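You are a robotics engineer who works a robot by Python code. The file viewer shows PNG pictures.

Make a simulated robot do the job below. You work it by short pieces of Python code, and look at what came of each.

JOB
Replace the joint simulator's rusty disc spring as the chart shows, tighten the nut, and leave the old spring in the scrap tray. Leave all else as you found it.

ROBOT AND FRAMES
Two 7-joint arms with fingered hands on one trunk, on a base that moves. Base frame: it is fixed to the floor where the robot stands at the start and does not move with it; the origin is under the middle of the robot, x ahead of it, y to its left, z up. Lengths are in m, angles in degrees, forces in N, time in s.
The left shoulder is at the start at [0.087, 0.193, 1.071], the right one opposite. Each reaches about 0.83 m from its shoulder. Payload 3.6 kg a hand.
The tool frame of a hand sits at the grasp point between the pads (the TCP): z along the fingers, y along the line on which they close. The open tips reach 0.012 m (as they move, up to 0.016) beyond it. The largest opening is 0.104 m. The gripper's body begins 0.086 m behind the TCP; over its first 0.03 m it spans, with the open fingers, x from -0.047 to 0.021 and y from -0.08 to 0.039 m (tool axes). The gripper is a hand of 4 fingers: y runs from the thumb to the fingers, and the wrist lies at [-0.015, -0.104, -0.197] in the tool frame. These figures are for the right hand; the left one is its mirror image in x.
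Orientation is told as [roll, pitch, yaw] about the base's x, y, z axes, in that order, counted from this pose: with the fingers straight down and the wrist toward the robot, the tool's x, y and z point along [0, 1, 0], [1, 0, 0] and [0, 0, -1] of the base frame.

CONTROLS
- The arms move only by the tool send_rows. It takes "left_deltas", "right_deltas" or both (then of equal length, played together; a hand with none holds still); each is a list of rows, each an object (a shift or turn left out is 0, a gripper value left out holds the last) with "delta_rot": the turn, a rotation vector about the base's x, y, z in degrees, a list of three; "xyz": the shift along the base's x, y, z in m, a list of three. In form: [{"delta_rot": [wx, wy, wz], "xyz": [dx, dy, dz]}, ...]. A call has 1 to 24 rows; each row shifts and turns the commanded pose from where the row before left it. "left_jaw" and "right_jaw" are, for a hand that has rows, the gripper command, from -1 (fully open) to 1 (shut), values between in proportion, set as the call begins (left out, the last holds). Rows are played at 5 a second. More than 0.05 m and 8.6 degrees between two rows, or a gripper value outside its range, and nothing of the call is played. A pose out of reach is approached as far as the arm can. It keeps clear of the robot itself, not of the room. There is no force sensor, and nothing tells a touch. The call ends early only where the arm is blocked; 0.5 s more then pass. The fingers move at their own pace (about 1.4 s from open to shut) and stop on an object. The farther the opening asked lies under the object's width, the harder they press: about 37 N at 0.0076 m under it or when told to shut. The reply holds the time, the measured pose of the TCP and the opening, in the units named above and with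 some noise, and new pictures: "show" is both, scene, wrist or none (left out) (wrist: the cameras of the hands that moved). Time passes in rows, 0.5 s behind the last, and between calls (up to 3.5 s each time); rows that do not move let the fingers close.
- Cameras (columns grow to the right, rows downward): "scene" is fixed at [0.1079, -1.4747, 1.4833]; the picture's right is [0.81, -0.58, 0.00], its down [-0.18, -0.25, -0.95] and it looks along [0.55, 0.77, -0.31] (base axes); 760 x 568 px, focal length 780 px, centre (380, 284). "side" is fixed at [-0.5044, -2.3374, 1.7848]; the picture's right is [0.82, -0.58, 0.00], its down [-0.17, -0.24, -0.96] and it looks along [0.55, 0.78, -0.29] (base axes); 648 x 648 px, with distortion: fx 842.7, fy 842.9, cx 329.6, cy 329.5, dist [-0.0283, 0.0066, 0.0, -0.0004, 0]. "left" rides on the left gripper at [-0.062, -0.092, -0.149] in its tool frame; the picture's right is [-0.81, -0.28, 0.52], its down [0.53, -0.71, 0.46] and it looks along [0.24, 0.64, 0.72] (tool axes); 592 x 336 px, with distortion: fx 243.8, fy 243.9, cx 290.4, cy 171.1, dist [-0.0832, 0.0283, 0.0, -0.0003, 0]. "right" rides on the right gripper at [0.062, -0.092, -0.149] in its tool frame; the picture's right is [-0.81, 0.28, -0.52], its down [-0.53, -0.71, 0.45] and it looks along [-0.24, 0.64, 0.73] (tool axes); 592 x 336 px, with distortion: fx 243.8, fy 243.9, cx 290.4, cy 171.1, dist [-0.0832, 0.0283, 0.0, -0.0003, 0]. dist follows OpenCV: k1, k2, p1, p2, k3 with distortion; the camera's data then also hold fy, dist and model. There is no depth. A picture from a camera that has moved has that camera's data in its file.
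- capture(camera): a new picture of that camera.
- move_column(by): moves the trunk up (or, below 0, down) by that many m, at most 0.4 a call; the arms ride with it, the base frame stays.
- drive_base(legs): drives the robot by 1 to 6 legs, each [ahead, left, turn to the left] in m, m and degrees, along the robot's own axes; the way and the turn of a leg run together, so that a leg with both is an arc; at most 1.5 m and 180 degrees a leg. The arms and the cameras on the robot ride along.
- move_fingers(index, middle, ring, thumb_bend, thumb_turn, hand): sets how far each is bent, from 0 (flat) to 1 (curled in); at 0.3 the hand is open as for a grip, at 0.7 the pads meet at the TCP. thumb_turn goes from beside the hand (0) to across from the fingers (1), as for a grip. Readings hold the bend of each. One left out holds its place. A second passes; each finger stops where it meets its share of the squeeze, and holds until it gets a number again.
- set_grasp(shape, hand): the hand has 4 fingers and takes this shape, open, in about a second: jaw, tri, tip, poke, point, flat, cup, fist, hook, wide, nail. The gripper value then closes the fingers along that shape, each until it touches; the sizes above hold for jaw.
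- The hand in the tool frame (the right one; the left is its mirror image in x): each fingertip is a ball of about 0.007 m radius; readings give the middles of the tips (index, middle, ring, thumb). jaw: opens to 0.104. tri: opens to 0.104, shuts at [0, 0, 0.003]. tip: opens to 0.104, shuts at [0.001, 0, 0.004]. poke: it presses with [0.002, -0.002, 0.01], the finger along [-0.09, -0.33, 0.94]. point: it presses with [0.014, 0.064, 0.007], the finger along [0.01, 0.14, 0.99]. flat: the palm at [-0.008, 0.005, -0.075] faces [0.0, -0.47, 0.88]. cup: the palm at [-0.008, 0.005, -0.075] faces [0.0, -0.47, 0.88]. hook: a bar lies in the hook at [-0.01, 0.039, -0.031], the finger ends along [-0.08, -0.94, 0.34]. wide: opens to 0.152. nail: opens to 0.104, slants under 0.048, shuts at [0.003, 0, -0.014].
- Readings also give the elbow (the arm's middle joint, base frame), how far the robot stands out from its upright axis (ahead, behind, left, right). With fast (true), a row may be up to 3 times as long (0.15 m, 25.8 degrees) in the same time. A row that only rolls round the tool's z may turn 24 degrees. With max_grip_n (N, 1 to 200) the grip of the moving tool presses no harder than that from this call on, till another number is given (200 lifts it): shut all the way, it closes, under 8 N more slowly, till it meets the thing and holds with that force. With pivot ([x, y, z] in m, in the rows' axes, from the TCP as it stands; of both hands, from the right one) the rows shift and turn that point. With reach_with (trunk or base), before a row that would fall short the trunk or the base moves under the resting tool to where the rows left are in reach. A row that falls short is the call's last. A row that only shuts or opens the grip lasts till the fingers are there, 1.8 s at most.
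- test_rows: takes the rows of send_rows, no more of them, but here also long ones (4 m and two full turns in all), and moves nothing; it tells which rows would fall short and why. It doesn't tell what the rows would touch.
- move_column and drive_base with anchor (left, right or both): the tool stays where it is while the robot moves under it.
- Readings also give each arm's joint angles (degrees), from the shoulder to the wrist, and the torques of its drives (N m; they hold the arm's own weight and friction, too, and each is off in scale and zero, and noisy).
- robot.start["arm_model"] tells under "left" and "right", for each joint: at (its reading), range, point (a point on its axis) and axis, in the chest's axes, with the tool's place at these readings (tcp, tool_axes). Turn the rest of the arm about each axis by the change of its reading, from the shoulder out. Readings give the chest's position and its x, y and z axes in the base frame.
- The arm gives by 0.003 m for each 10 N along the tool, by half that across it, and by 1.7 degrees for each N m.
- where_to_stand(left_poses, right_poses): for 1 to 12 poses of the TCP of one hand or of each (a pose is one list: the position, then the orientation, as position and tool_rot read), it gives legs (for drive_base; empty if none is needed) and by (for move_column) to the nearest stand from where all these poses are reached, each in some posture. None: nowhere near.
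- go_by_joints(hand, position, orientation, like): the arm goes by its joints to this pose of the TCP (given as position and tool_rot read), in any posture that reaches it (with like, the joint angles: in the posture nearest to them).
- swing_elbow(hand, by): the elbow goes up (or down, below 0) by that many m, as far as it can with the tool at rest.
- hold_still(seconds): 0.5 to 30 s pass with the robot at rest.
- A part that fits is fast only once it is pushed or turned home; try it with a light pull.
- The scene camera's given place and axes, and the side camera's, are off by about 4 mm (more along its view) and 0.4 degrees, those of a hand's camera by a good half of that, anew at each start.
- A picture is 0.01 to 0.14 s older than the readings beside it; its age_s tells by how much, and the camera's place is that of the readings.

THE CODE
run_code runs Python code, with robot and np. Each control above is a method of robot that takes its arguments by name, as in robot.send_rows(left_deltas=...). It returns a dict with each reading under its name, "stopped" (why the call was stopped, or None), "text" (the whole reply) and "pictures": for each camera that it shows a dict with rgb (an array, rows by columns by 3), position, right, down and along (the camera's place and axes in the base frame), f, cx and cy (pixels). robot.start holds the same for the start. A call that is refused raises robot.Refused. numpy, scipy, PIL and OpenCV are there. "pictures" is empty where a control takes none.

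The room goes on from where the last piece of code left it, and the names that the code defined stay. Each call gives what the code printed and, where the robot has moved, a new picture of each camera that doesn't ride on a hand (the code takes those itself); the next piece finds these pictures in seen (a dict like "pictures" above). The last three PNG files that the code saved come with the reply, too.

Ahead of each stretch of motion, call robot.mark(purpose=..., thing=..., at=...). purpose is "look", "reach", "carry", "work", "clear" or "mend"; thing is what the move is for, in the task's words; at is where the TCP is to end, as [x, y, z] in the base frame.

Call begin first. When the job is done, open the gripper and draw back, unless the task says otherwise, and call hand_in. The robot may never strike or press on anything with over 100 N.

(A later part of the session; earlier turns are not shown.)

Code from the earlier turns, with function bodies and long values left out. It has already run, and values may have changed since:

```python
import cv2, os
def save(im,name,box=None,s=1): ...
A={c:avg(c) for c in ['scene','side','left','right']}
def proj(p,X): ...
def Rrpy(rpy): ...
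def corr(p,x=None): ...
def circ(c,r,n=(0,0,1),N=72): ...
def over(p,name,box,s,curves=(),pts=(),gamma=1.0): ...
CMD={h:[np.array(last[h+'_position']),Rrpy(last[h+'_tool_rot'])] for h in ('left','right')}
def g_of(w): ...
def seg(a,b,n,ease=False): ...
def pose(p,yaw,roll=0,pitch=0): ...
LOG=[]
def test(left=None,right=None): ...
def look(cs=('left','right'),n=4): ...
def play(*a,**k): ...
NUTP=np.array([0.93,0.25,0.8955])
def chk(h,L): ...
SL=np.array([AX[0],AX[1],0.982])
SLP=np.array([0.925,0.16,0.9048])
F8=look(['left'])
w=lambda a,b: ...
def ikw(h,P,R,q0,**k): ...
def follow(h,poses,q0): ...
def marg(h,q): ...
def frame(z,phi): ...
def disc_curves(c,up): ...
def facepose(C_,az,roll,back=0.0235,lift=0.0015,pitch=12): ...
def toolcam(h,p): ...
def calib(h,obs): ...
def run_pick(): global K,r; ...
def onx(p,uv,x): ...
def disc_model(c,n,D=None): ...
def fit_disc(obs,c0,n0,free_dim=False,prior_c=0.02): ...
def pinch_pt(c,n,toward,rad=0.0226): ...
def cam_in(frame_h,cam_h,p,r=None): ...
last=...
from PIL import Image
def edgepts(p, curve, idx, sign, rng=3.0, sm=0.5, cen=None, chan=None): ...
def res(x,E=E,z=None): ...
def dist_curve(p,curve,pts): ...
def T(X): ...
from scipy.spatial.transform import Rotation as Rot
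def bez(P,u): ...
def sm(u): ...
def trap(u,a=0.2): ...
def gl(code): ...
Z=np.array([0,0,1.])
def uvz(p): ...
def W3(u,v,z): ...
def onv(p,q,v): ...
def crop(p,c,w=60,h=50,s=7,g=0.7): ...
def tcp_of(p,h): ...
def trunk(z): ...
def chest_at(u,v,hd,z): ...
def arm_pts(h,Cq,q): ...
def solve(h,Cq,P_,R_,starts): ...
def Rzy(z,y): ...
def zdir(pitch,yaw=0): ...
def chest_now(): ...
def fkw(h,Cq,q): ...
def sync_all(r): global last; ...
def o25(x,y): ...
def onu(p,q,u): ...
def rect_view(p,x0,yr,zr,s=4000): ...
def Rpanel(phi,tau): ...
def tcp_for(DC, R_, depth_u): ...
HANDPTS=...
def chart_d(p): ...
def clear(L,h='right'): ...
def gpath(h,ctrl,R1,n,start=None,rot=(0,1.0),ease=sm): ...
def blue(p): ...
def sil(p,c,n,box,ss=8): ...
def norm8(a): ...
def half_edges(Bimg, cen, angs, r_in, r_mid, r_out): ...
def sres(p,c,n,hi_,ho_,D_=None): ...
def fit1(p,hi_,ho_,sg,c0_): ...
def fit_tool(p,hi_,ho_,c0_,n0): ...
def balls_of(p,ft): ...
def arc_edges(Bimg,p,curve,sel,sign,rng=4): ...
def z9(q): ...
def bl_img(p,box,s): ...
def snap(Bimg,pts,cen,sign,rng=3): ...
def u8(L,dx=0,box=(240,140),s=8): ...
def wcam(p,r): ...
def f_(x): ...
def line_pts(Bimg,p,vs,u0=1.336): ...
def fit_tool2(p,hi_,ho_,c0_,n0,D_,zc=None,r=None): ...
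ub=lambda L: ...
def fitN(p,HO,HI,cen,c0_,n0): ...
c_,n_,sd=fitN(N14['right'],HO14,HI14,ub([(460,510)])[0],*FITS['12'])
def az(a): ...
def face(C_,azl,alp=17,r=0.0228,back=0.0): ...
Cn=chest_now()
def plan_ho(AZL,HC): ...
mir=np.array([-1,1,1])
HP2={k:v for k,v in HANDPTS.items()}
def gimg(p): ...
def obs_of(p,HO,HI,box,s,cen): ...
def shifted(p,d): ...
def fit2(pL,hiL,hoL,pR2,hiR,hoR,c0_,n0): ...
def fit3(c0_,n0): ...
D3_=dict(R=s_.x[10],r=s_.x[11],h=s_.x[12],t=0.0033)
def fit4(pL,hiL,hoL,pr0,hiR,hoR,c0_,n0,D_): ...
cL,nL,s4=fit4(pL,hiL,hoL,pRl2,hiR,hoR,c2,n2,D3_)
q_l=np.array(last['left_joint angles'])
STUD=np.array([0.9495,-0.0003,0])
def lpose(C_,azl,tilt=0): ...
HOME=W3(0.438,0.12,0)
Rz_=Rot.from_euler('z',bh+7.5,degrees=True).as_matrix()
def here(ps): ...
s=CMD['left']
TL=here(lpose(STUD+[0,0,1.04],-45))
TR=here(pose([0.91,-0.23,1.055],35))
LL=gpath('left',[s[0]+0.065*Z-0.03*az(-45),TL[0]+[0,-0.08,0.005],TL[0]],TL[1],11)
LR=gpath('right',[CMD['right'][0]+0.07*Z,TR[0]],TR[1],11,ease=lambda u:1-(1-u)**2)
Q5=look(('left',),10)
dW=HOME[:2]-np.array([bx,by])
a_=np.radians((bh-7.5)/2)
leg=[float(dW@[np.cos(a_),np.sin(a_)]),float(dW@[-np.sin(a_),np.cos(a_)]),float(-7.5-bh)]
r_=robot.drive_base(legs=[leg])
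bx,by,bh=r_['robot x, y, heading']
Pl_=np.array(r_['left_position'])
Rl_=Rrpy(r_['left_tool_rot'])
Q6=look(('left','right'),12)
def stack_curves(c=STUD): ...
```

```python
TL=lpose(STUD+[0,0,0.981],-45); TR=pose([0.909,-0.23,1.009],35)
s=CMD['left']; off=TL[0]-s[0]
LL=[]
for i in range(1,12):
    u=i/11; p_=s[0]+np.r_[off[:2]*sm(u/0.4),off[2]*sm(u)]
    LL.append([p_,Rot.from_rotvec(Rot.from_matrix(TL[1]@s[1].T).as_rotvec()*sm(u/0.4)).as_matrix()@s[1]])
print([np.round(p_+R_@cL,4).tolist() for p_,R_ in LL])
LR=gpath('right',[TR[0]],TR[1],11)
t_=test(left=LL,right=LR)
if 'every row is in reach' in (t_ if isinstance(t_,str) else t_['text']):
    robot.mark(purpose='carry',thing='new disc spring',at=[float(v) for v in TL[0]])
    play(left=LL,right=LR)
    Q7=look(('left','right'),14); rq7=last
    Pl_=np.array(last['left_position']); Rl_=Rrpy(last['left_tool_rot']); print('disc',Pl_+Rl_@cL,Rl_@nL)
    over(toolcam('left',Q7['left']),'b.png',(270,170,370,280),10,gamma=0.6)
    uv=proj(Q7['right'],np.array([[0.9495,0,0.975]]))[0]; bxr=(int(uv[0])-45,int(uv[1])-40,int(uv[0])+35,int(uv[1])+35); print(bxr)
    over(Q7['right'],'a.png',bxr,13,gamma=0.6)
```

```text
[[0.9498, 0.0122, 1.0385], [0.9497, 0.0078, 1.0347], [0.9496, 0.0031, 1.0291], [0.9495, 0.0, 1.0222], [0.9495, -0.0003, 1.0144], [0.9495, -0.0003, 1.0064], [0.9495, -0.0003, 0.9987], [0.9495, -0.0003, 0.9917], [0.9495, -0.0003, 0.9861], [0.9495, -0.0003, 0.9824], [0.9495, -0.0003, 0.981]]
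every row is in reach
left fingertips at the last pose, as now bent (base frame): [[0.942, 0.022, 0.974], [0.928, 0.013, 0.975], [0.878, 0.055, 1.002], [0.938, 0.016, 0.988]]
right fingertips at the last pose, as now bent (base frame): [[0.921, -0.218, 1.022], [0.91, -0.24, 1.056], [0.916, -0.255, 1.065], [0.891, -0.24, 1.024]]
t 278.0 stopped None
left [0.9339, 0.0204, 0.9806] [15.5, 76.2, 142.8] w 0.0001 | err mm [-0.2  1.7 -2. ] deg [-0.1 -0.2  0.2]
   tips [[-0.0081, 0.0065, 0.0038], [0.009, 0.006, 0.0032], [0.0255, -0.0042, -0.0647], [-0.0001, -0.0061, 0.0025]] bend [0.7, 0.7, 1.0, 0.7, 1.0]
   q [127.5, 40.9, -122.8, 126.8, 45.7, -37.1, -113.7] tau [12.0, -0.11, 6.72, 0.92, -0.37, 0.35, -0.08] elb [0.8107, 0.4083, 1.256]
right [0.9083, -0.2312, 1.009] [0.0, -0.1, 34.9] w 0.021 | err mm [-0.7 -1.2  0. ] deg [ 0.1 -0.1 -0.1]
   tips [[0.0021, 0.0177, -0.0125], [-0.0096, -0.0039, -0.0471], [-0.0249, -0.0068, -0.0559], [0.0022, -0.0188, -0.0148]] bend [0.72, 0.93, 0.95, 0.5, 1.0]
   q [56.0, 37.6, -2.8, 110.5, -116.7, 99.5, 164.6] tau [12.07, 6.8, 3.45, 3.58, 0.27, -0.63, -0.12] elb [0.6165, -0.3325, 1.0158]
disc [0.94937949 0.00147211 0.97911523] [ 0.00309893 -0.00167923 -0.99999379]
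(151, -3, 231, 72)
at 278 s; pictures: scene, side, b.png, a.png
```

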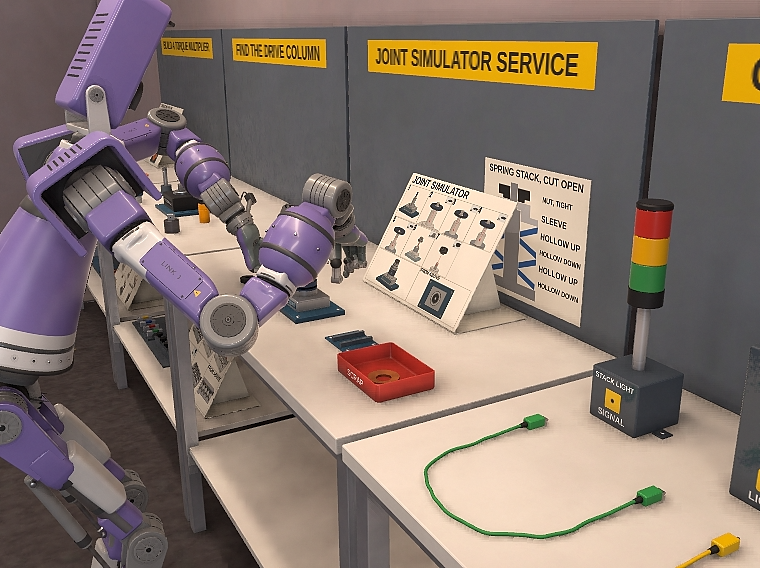

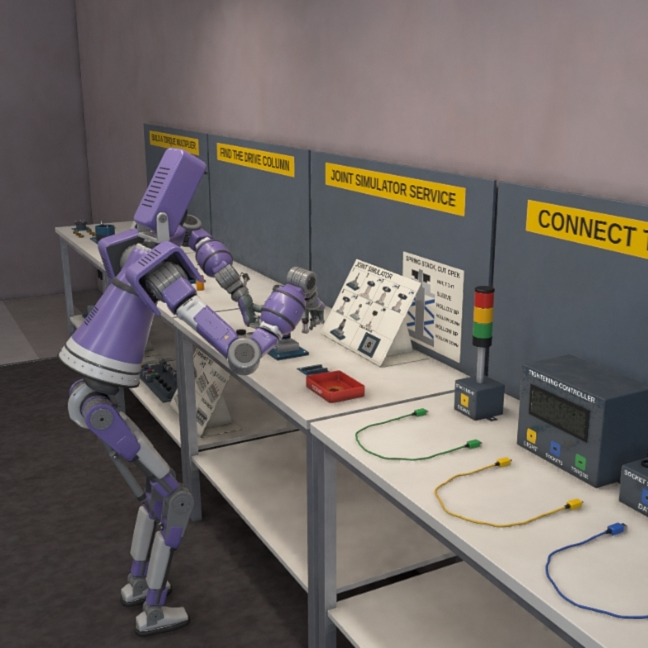

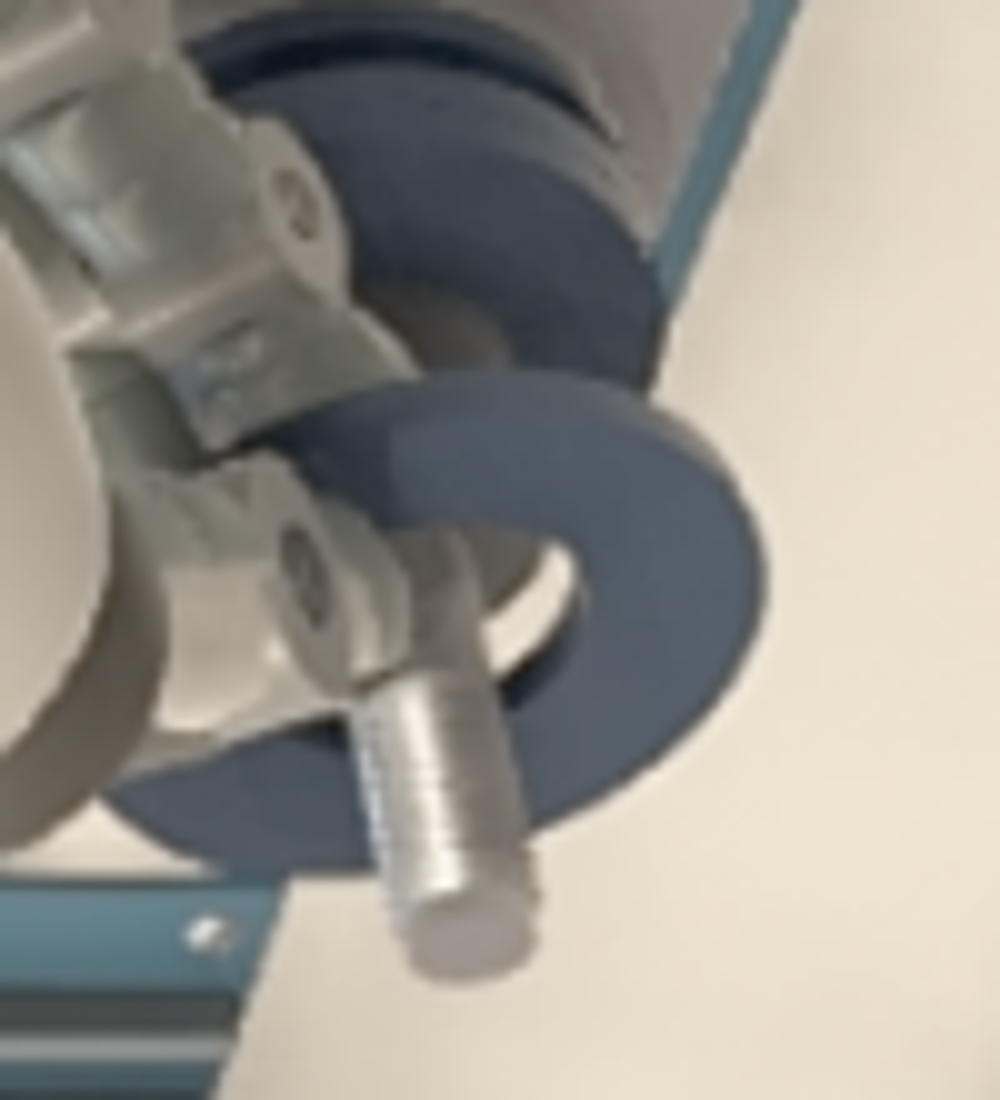

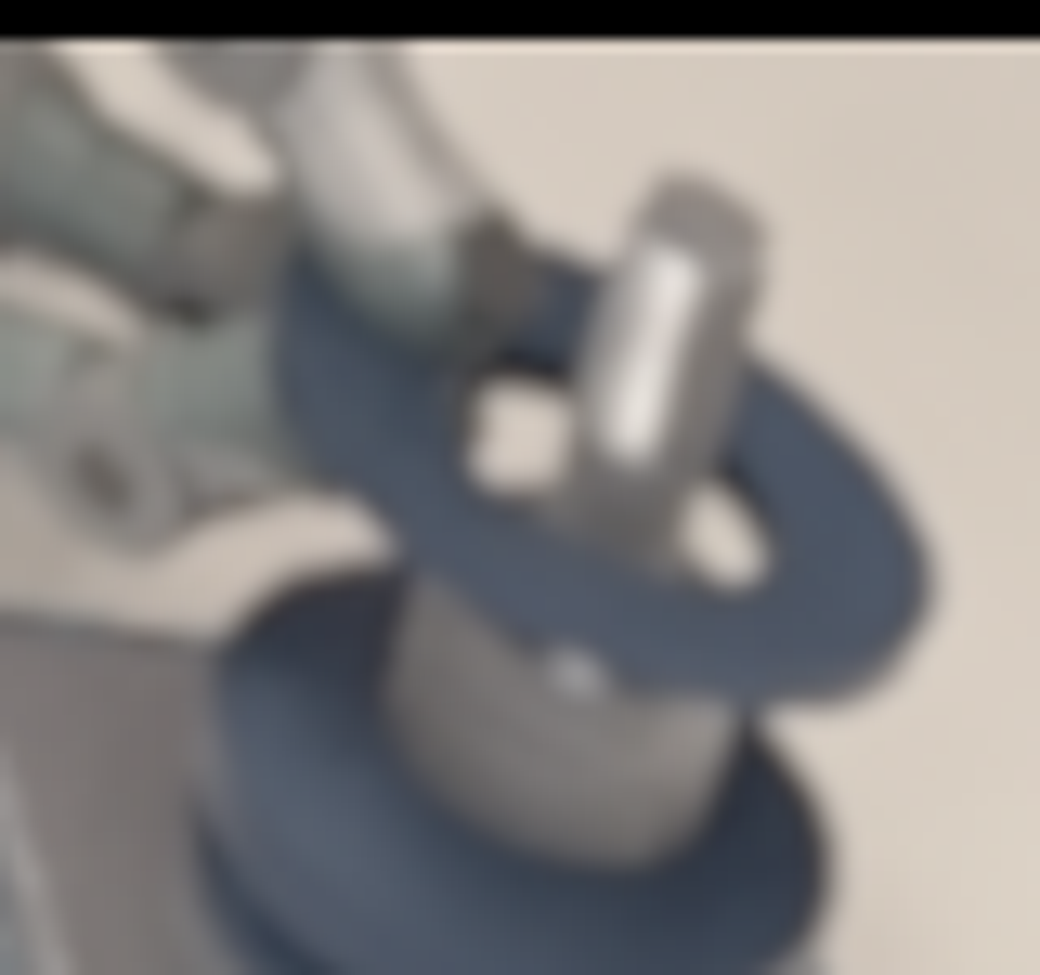

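```python
def wcam2(h,p,r):
    t=corr(toolcam(h,p)); P_=np.array(r[h+'_position']); R_=Rrpy(r[h+'_tool_rot']); o=dict(t)
    o['position']=P_+R_@np.array(t['position'])
    for k in ('right','down','along'): o[k]=R_@np.array(t[k])
    o['name']='none'; return o
def upright(w,c=STUD,xr=0.04,zr=(0.935,1.015),s=12000,g=0.65,grid=True):
    d=np.array(c[:2])-np.array(w['position'][:2]); d/=np.linalg.norm(d); e=np.array([d[1],-d[0],0])
    xs=np.arange(-xr,xr,1/s); zs=np.arange(zr[1],zr[0],-1/s); XX,ZZ=np.meshgrid(xs,zs)
    Xs=np.array([c[0],c[1],0])+XX.ravel()[:,None]*e+ZZ.ravel()[:,None]*Z
    uv=proj(w,Xs); im=cv2.remap(np.clip(w['rgb'],0,255).astype(np.uint8),uv[:,0].reshape(XX.shape).astype(np.float32),uv[:,1].reshape(XX.shape).astype(np.float32),cv2.INTER_CUBIC)
    im=(255*(im/255.)**g).astype(np.uint8)
    if grid:
        for x in (-0.029,-0.013,-0.006,0,0.006,0.013,0.029):
            if abs(x)<xr: im[::8,int((x+xr)*s)]=(255,0,0) if x==0 else (255,255,0)
        for z_ in np.arange(np.ceil(zr[0]*100),zr[1]*100): im[min(int((zr[1]-z_/100)*s),len(zs)-1),::16]=(0,255,255)
    return im,e
wl=wcam2('left',Q7['left'],rq7); wr=wcam2('right',Q7['right'],rq7)
a_,eL=upright(wl); b_,eR=upright(wr); print(eL,eR)
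Image.fromarray(np.hstack([a_,b_])).save('a.png')
```

```text
[-0.97388538 -0.22704022  0.        ] [ 0.83271384 -0.55370359  0.        ]
at 278 s; pictures: a.png
```

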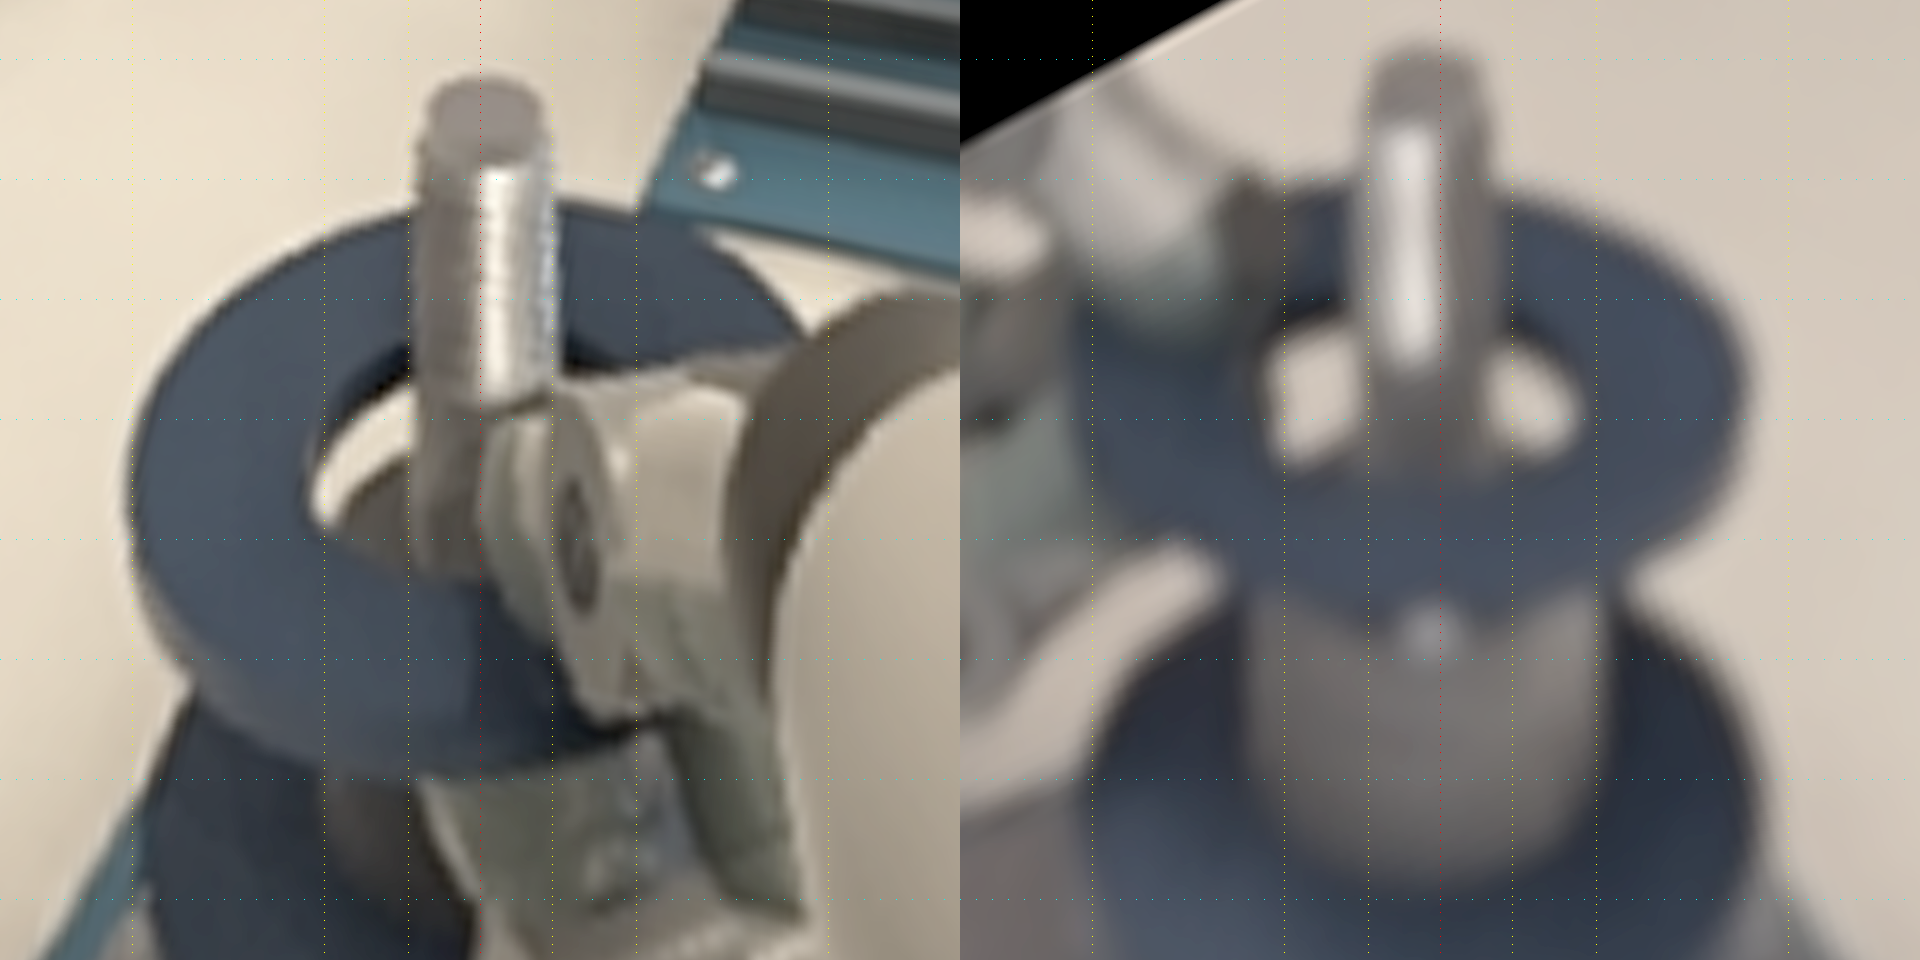

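```python
s=CMD['left']; tg=s[0]+np.array([0.0002,-0.0027,-0.006])
robot.mark(purpose='carry',thing='new disc spring',at=[float(v) for v in tg])
play(left=seg(s,[tg,s[1]],3,True))
Q8=look(('left','right'),14); rq8=last
Pl_=np.array(last['left_position']); Rl_=Rrpy(last['left_tool_rot']); print('disc',Pl_+Rl_@cL)
a_,eL=upright(wcam2('left',Q8['left'],rq8)); b_,eR=upright(wcam2('right',Q8['right'],rq8))
Image.fromarray(np.hstack([a_,b_])).save('a.png')
```

```text
t 278.9 stopped None
left [0.9351, 0.0182, 0.9763] [15.4, 76.2, 142.8] w 0.0001 | err mm [ 0.8  2.2 -0.3] deg [-0.1 -0.2  0.3]
   tips [[-0.008, 0.0054, 0.0047], [0.009, 0.006, 0.0032], [0.0255, -0.0042, -0.0647], [-0.0001, -0.0061, 0.0025]] bend [0.7, 0.7, 1.0, 0.7, 1.0]
   q [126.4, 40.2, -122.5, 126.3, 44.6, -37.4, -113.0] tau [11.6, -0.21, 7.1, 1.3, -0.62, 0.43, -0.06] elb [0.8095, 0.404, 1.2499]
disc [ 0.95061192 -0.00070114  0.97481286]
at 279 s; pictures: scene, side, a.png
```

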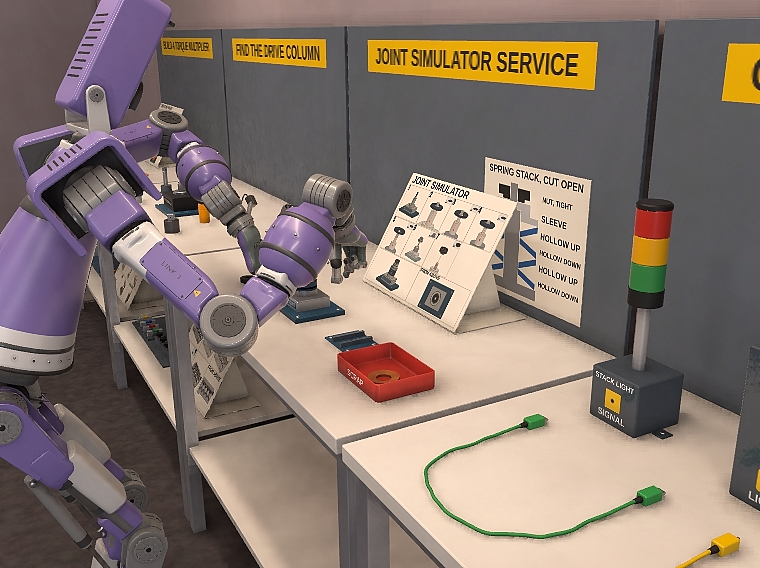

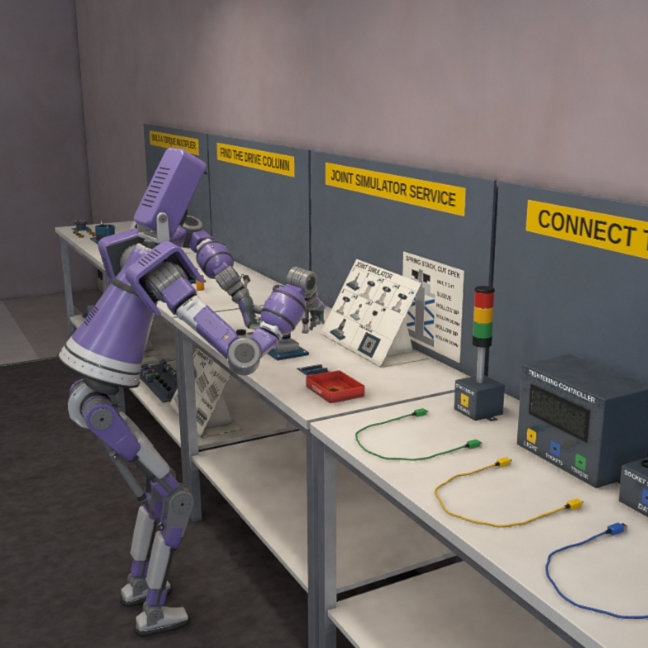

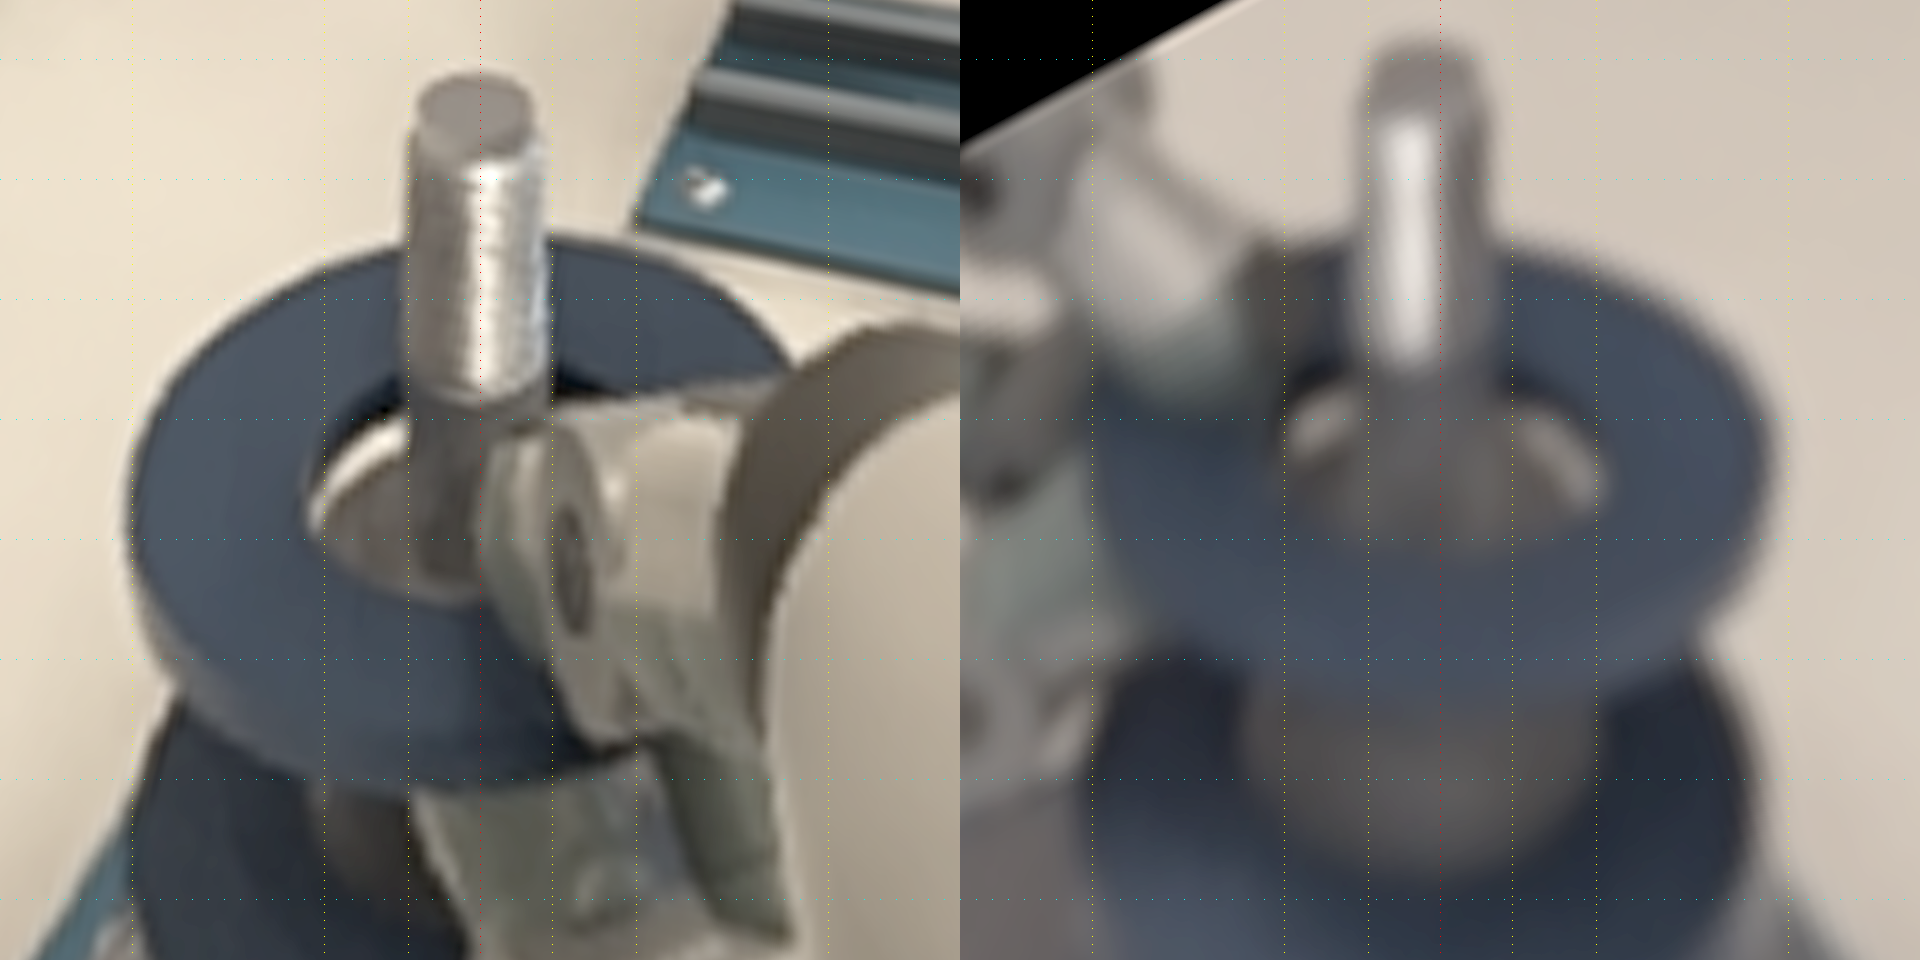

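```python
s=CMD['left']; tg=s[0]+np.array([-0.0004,0.0005,-0.0078])
robot.mark(purpose='carry',thing='new disc spring',at=[float(v) for v in tg])
play(left=seg(s,[tg,s[1]],4,True))
Q9=look(('left','right'),14); rq9=last
Pl_=np.array(last['left_position']); Rl_=Rrpy(last['left_tool_rot']); print('disc',Pl_+Rl_@cL)
a_,eL=upright(wcam2('left',Q9['left'],rq9),zr=(0.925,1.012)); b_,eR=upright(wcam2('right',Q9['right'],rq9),zr=(0.925,1.012))
Image.fromarray(np.hstack([a_,b_])).save('a.png')
```

```text
t 280.0 stopped None
left [0.9348, 0.0185, 0.9682] [15.4, 76.2, 142.8] w 0.0001 | err mm [ 0.9  2.  -0.6] deg [-0.1 -0.2  0.3]
   tips [[-0.008, 0.0054, 0.0047], [0.009, 0.006, 0.0032], [0.0255, -0.0042, -0.0647], [-0.0001, -0.0061, 0.0025]] bend [0.7, 0.71, 1.0, 0.7, 1.0]
   q [125.0, 40.2, -122.5, 125.9, 43.0, -37.3, -112.6] tau [10.89, -0.15, 6.45, 1.17, -0.43, 0.12, -0.04] elb [0.8126, 0.4081, 1.2412]
disc [ 0.95031192 -0.00040114  0.96671286]
at 280 s; pictures: scene, side, a.png
```

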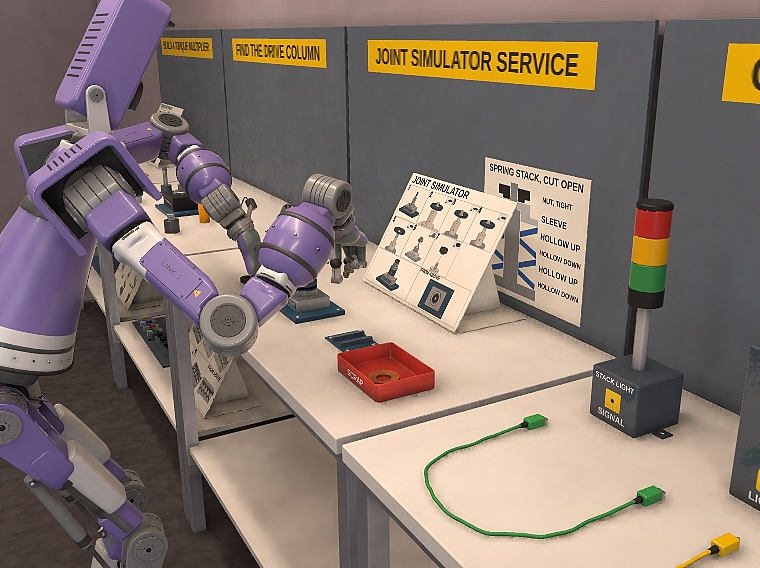

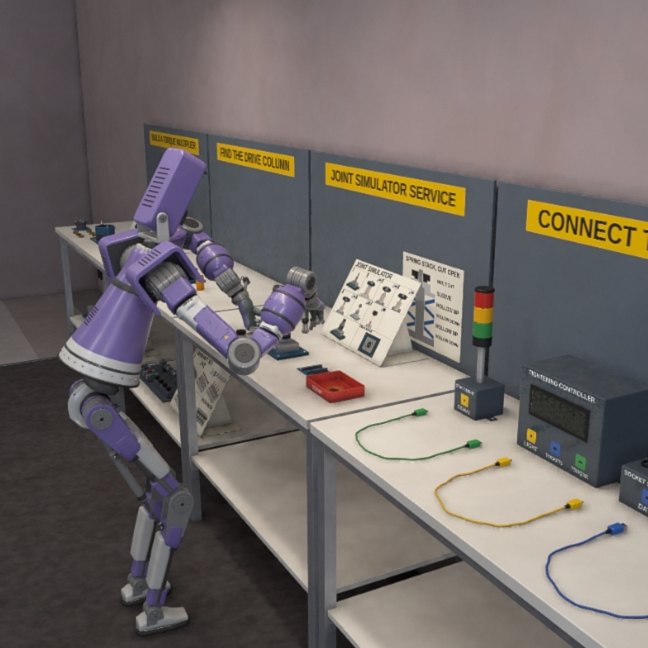

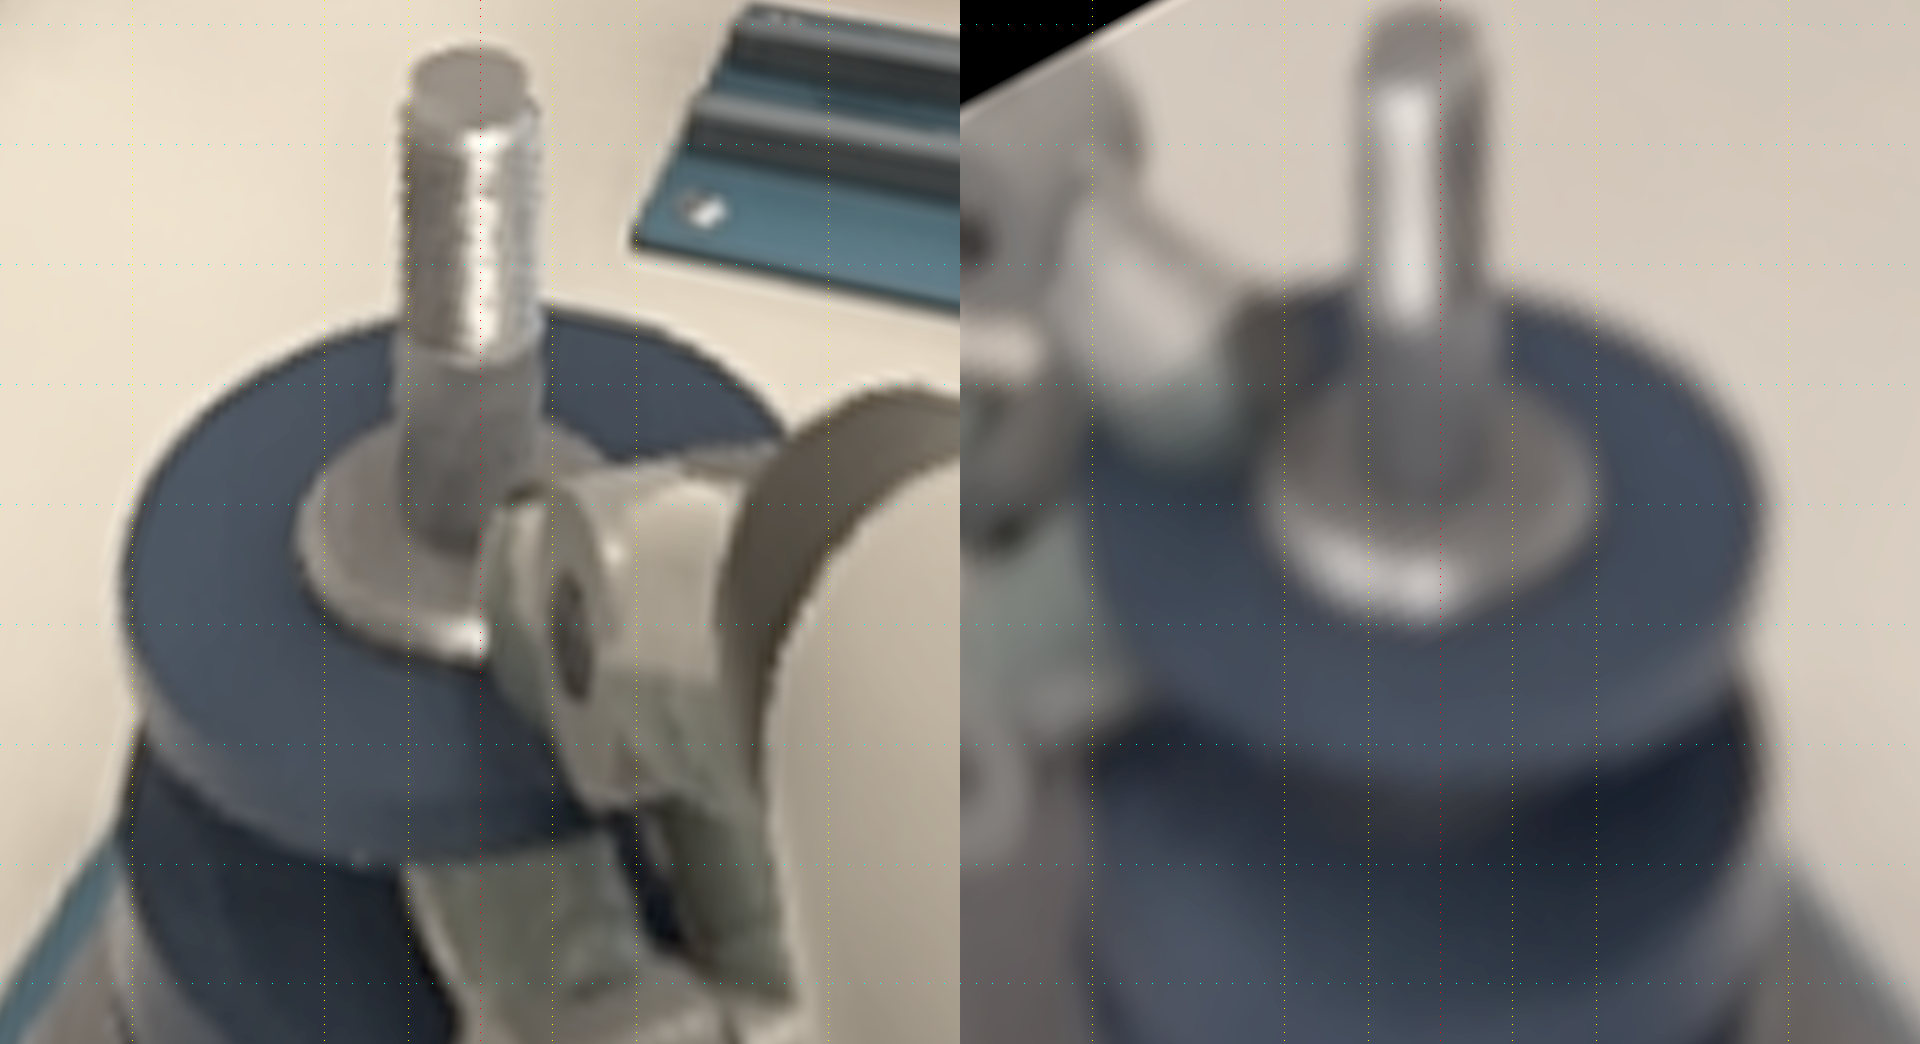

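```python
s=[CMD['left'][0].copy(),CMD['left'][1].copy()]; d_=az(-45)
LL=[[s[0]-d_*x_-Z*z_,s[1]] for x_,z_ in ((0.002,0.0003),(0.006,0.001),(0.011,0.002),(0.018,0.002),(0.027,0.001),(0.035,0.0))]
robot.mark(purpose='clear',thing='new disc spring',at=[float(v) for v in LL[-1][0]])
play(left=[s],lj=g_of(0.010))
Q10=look(('left','right'),8); rq10=last
play(left=LL)
Q11=look(('left','right'),14); rq11=last
for nm,Q_,rq in (('a',Q10,rq10),('b',Q11,rq11)):
    a_,eL=upright(wcam2('left',Q_['left'],rq),zr=(0.915,1.012),s=10000); b_,eR=upright(wcam2('right',Q_['right'],rq),zr=(0.915,1.012),s=10000)
    Image.fromarray(np.hstack([a_,b_])).save(nm+'.png')
```

```text
t 281.5 stopped None
left [0.9332, 0.0184, 0.9686] [15.5, 76.2, 142.8] w 0.0112 | err mm [-0.7  1.9 -0.2] deg [-0.1 -0.2  0.2]
   tips [[-0.0083, 0.0111, 0.0044], [0.0084, 0.0104, 0.002], [0.0255, -0.0042, -0.0647], [-0.0004, -0.0126, 0.0033]] bend [0.67, 0.69, 1.0, 0.66, 1.0]
   q [125.1, 40.3, -122.5, 126.0, 43.1, -37.3, -112.6] tau [10.77, -0.6, 5.39, 0.59, -0.15, -0.13, -0.05] elb [0.8102, 0.4093, 1.2441]
t 283.2 stopped None
left [0.9134, 0.0446, 0.967] [15.3, 76.0, 142.7] w 0.0098 | err mm [ 0.8  0.4 -1.8] deg [ 0.1 -0.   0.3]
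   tips [[-0.0089, 0.014, 0.0047], [0.0087, 0.0122, 0.0042], [0.0248, -0.0057, -0.0556], [-0.0004, -0.0126, 0.0033]] bend [0.65, 0.66, 0.96, 0.66, 1.0]
   q [125.2, 46.3, -123.9, 132.0, 39.7, -38.7, -112.6] tau [10.83, -0.41, 5.98, 1.59, -0.26, 0.32, -0.07] elb [0.7921, 0.4329, 1.2404]
at 283 s; pictures: scene, side, a.png, b.png
```

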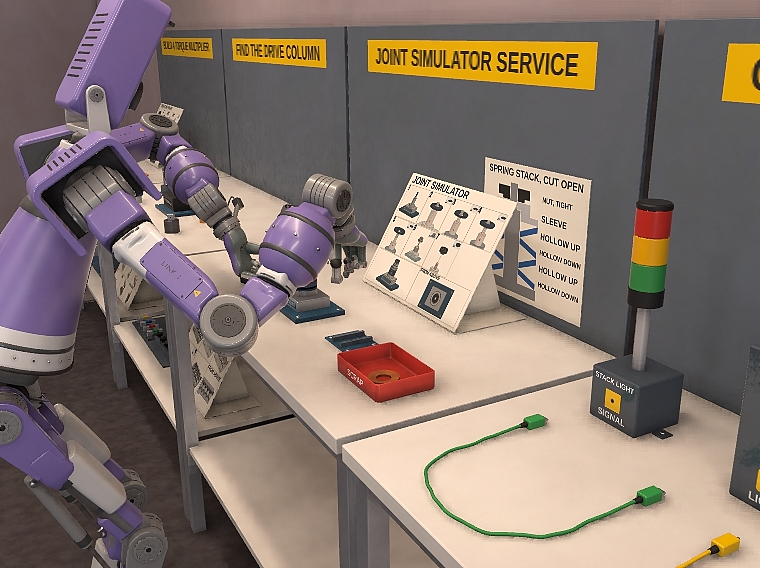

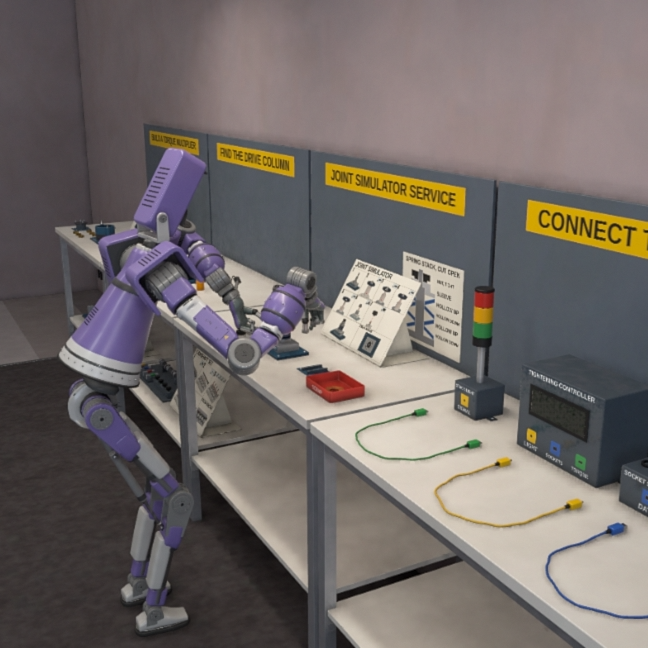

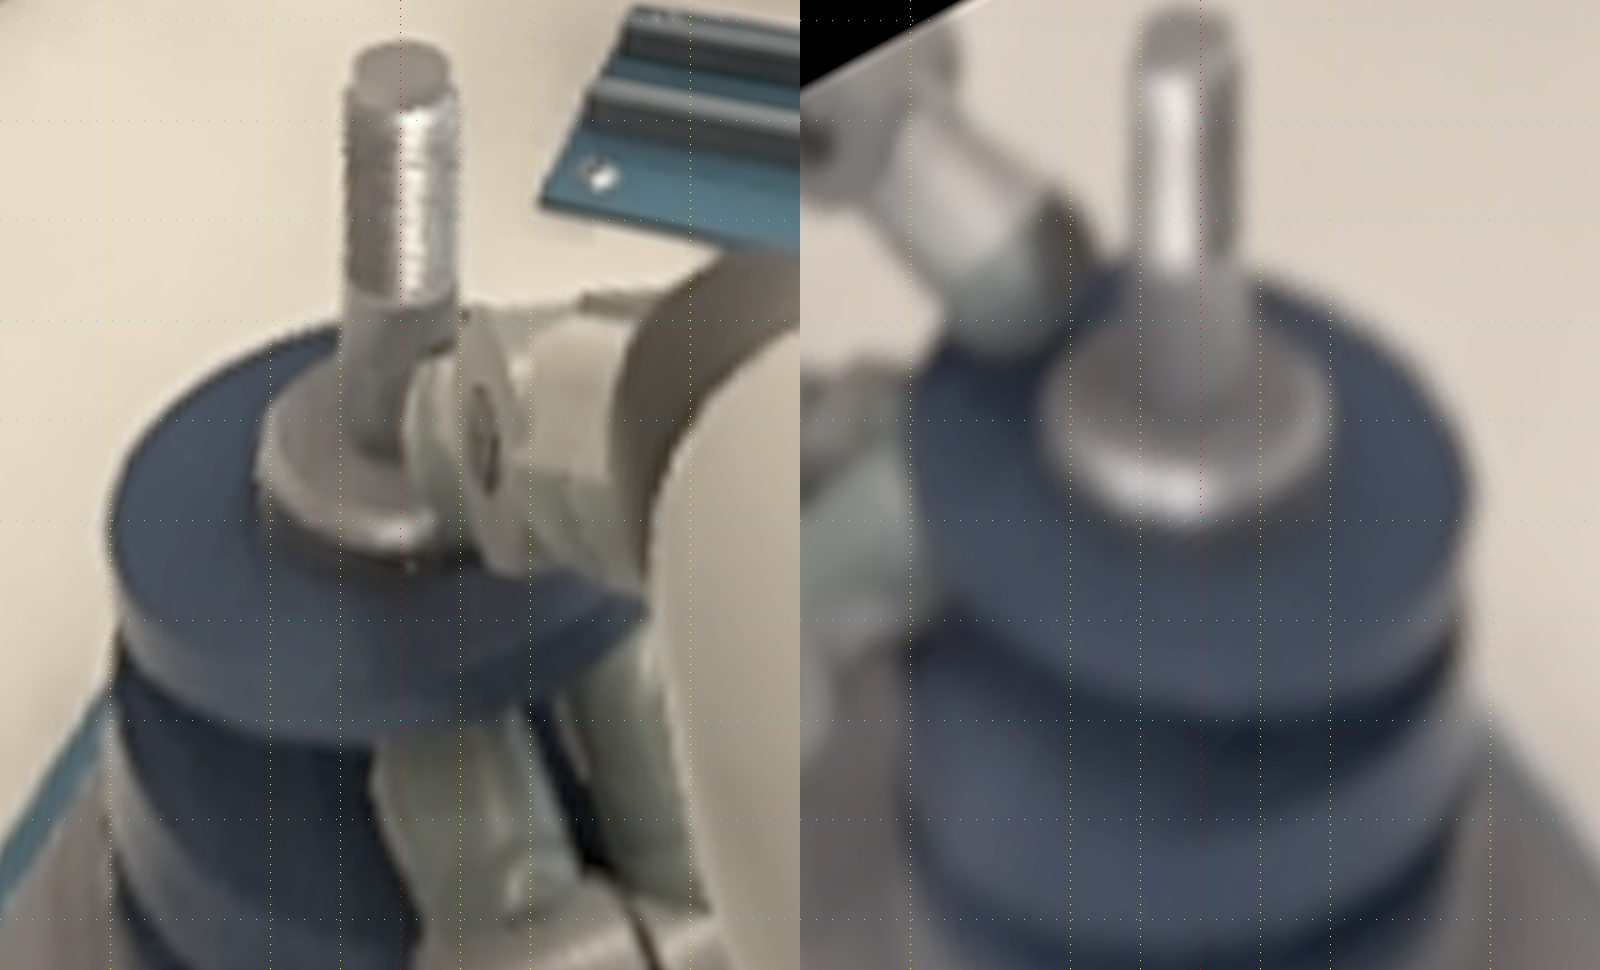

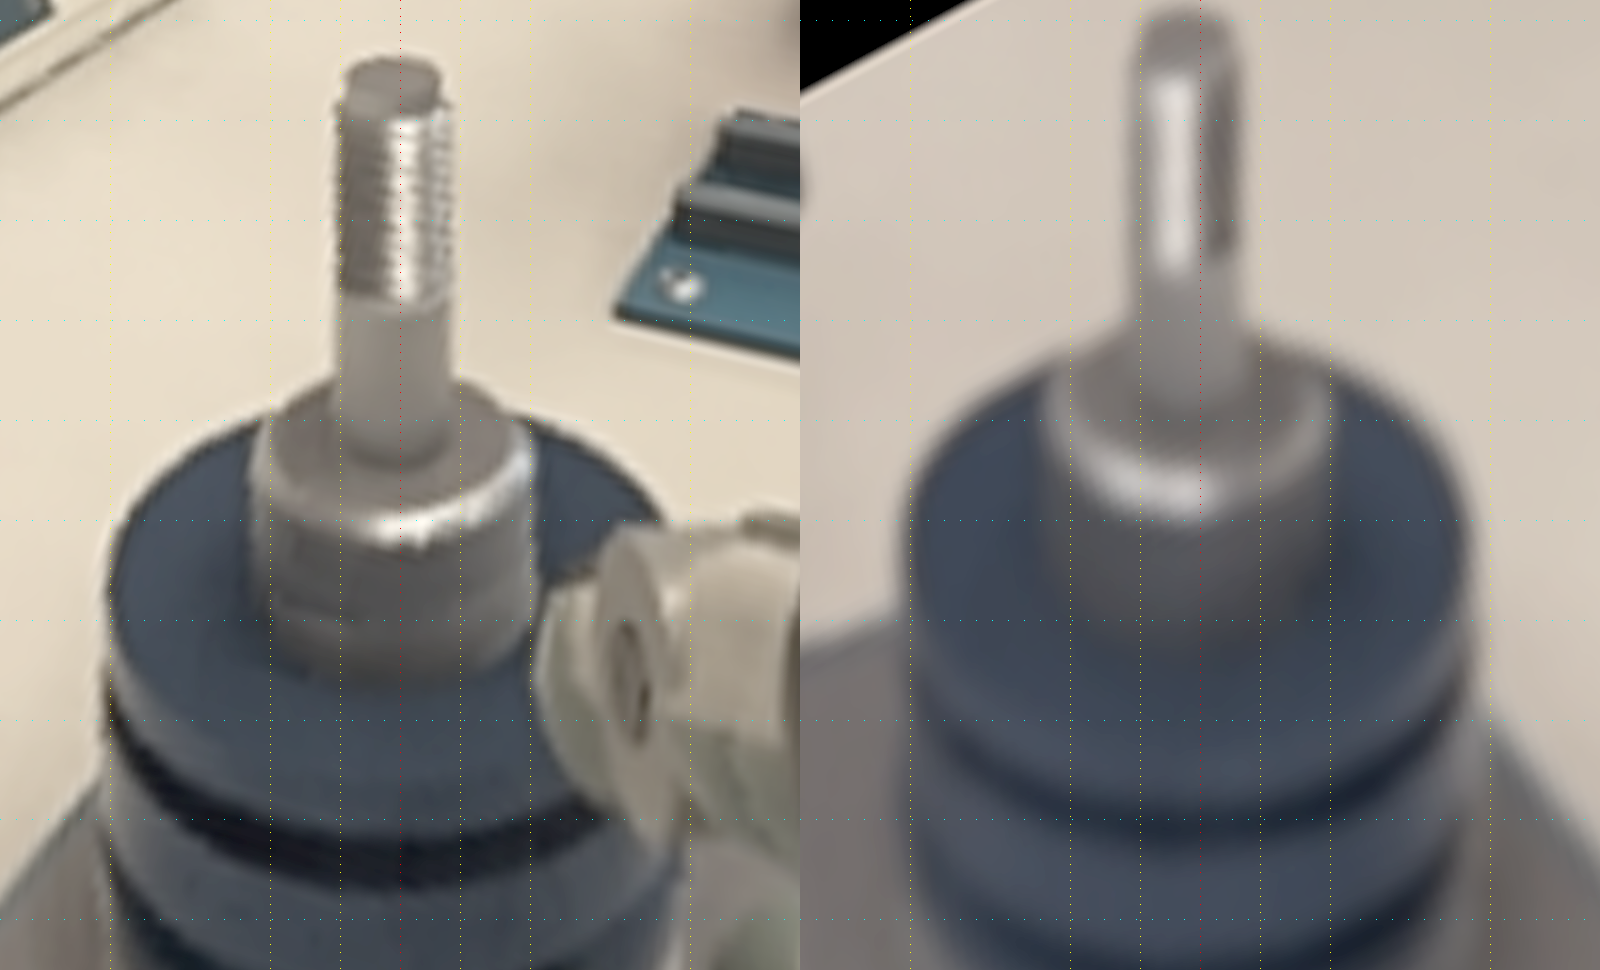

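```python
wF=wcam2('right',F8['right'],LOG[25]); wq=wcam2('right',Q11['right'],rq11); wl=wcam2('left',Q11['left'],rq11)
a_,_=upright(wF,zr=(0.905,1.012),s=8000,g=0.55); b_,_=upright(wq,zr=(0.905,1.012),s=8000,g=0.55); c_,_=upright(wl,zr=(0.905,1.012),s=8000,g=0.55)
Image.fromarray(np.hstack([a_,b_,c_])).save('a.png')
save(A['scene']['rgb'],'b.png',box=(480,150,600,335),s=6)
q_l=np.array(last['left_joint angles']); Cn=chest_now()
print(SLP,SL,NUTP)
for y_ in (-70,-100,-130,-160):
    o=solve('left',Cn,*pose(np.array(SLP)+[0,0,0.04],y_),[q_l]); o2=solve('left',Cn,*pose(np.array(SL),y_),[q_l]); o3=solve('left',Cn,*pose(np.array(NUTP),y_),[q_l])
    print(y_,[(round(x[0][0]),np.round(x[0][1]).tolist()) if x else None for x in (o,o2,o3)], round(np.degrees(np.linalg.norm(Rot.from_matrix(pose([0,0,0],y_)[1]@CMD['left'][1].T).as_rotvec()))))
```

```text
Traceback (most recent call last):
  File "code137", line 1, in <module>
    wF=wcam2('right',F8['right'],LOG[25]); wq=wcam2('right',Q11['right'],rq11); wl=wcam2('left',Q11['left'],rq11)
                     ~~^^^^^^^^^
KeyError: 'right'
at 283 s; pictures: none, as the robot has not moved
```

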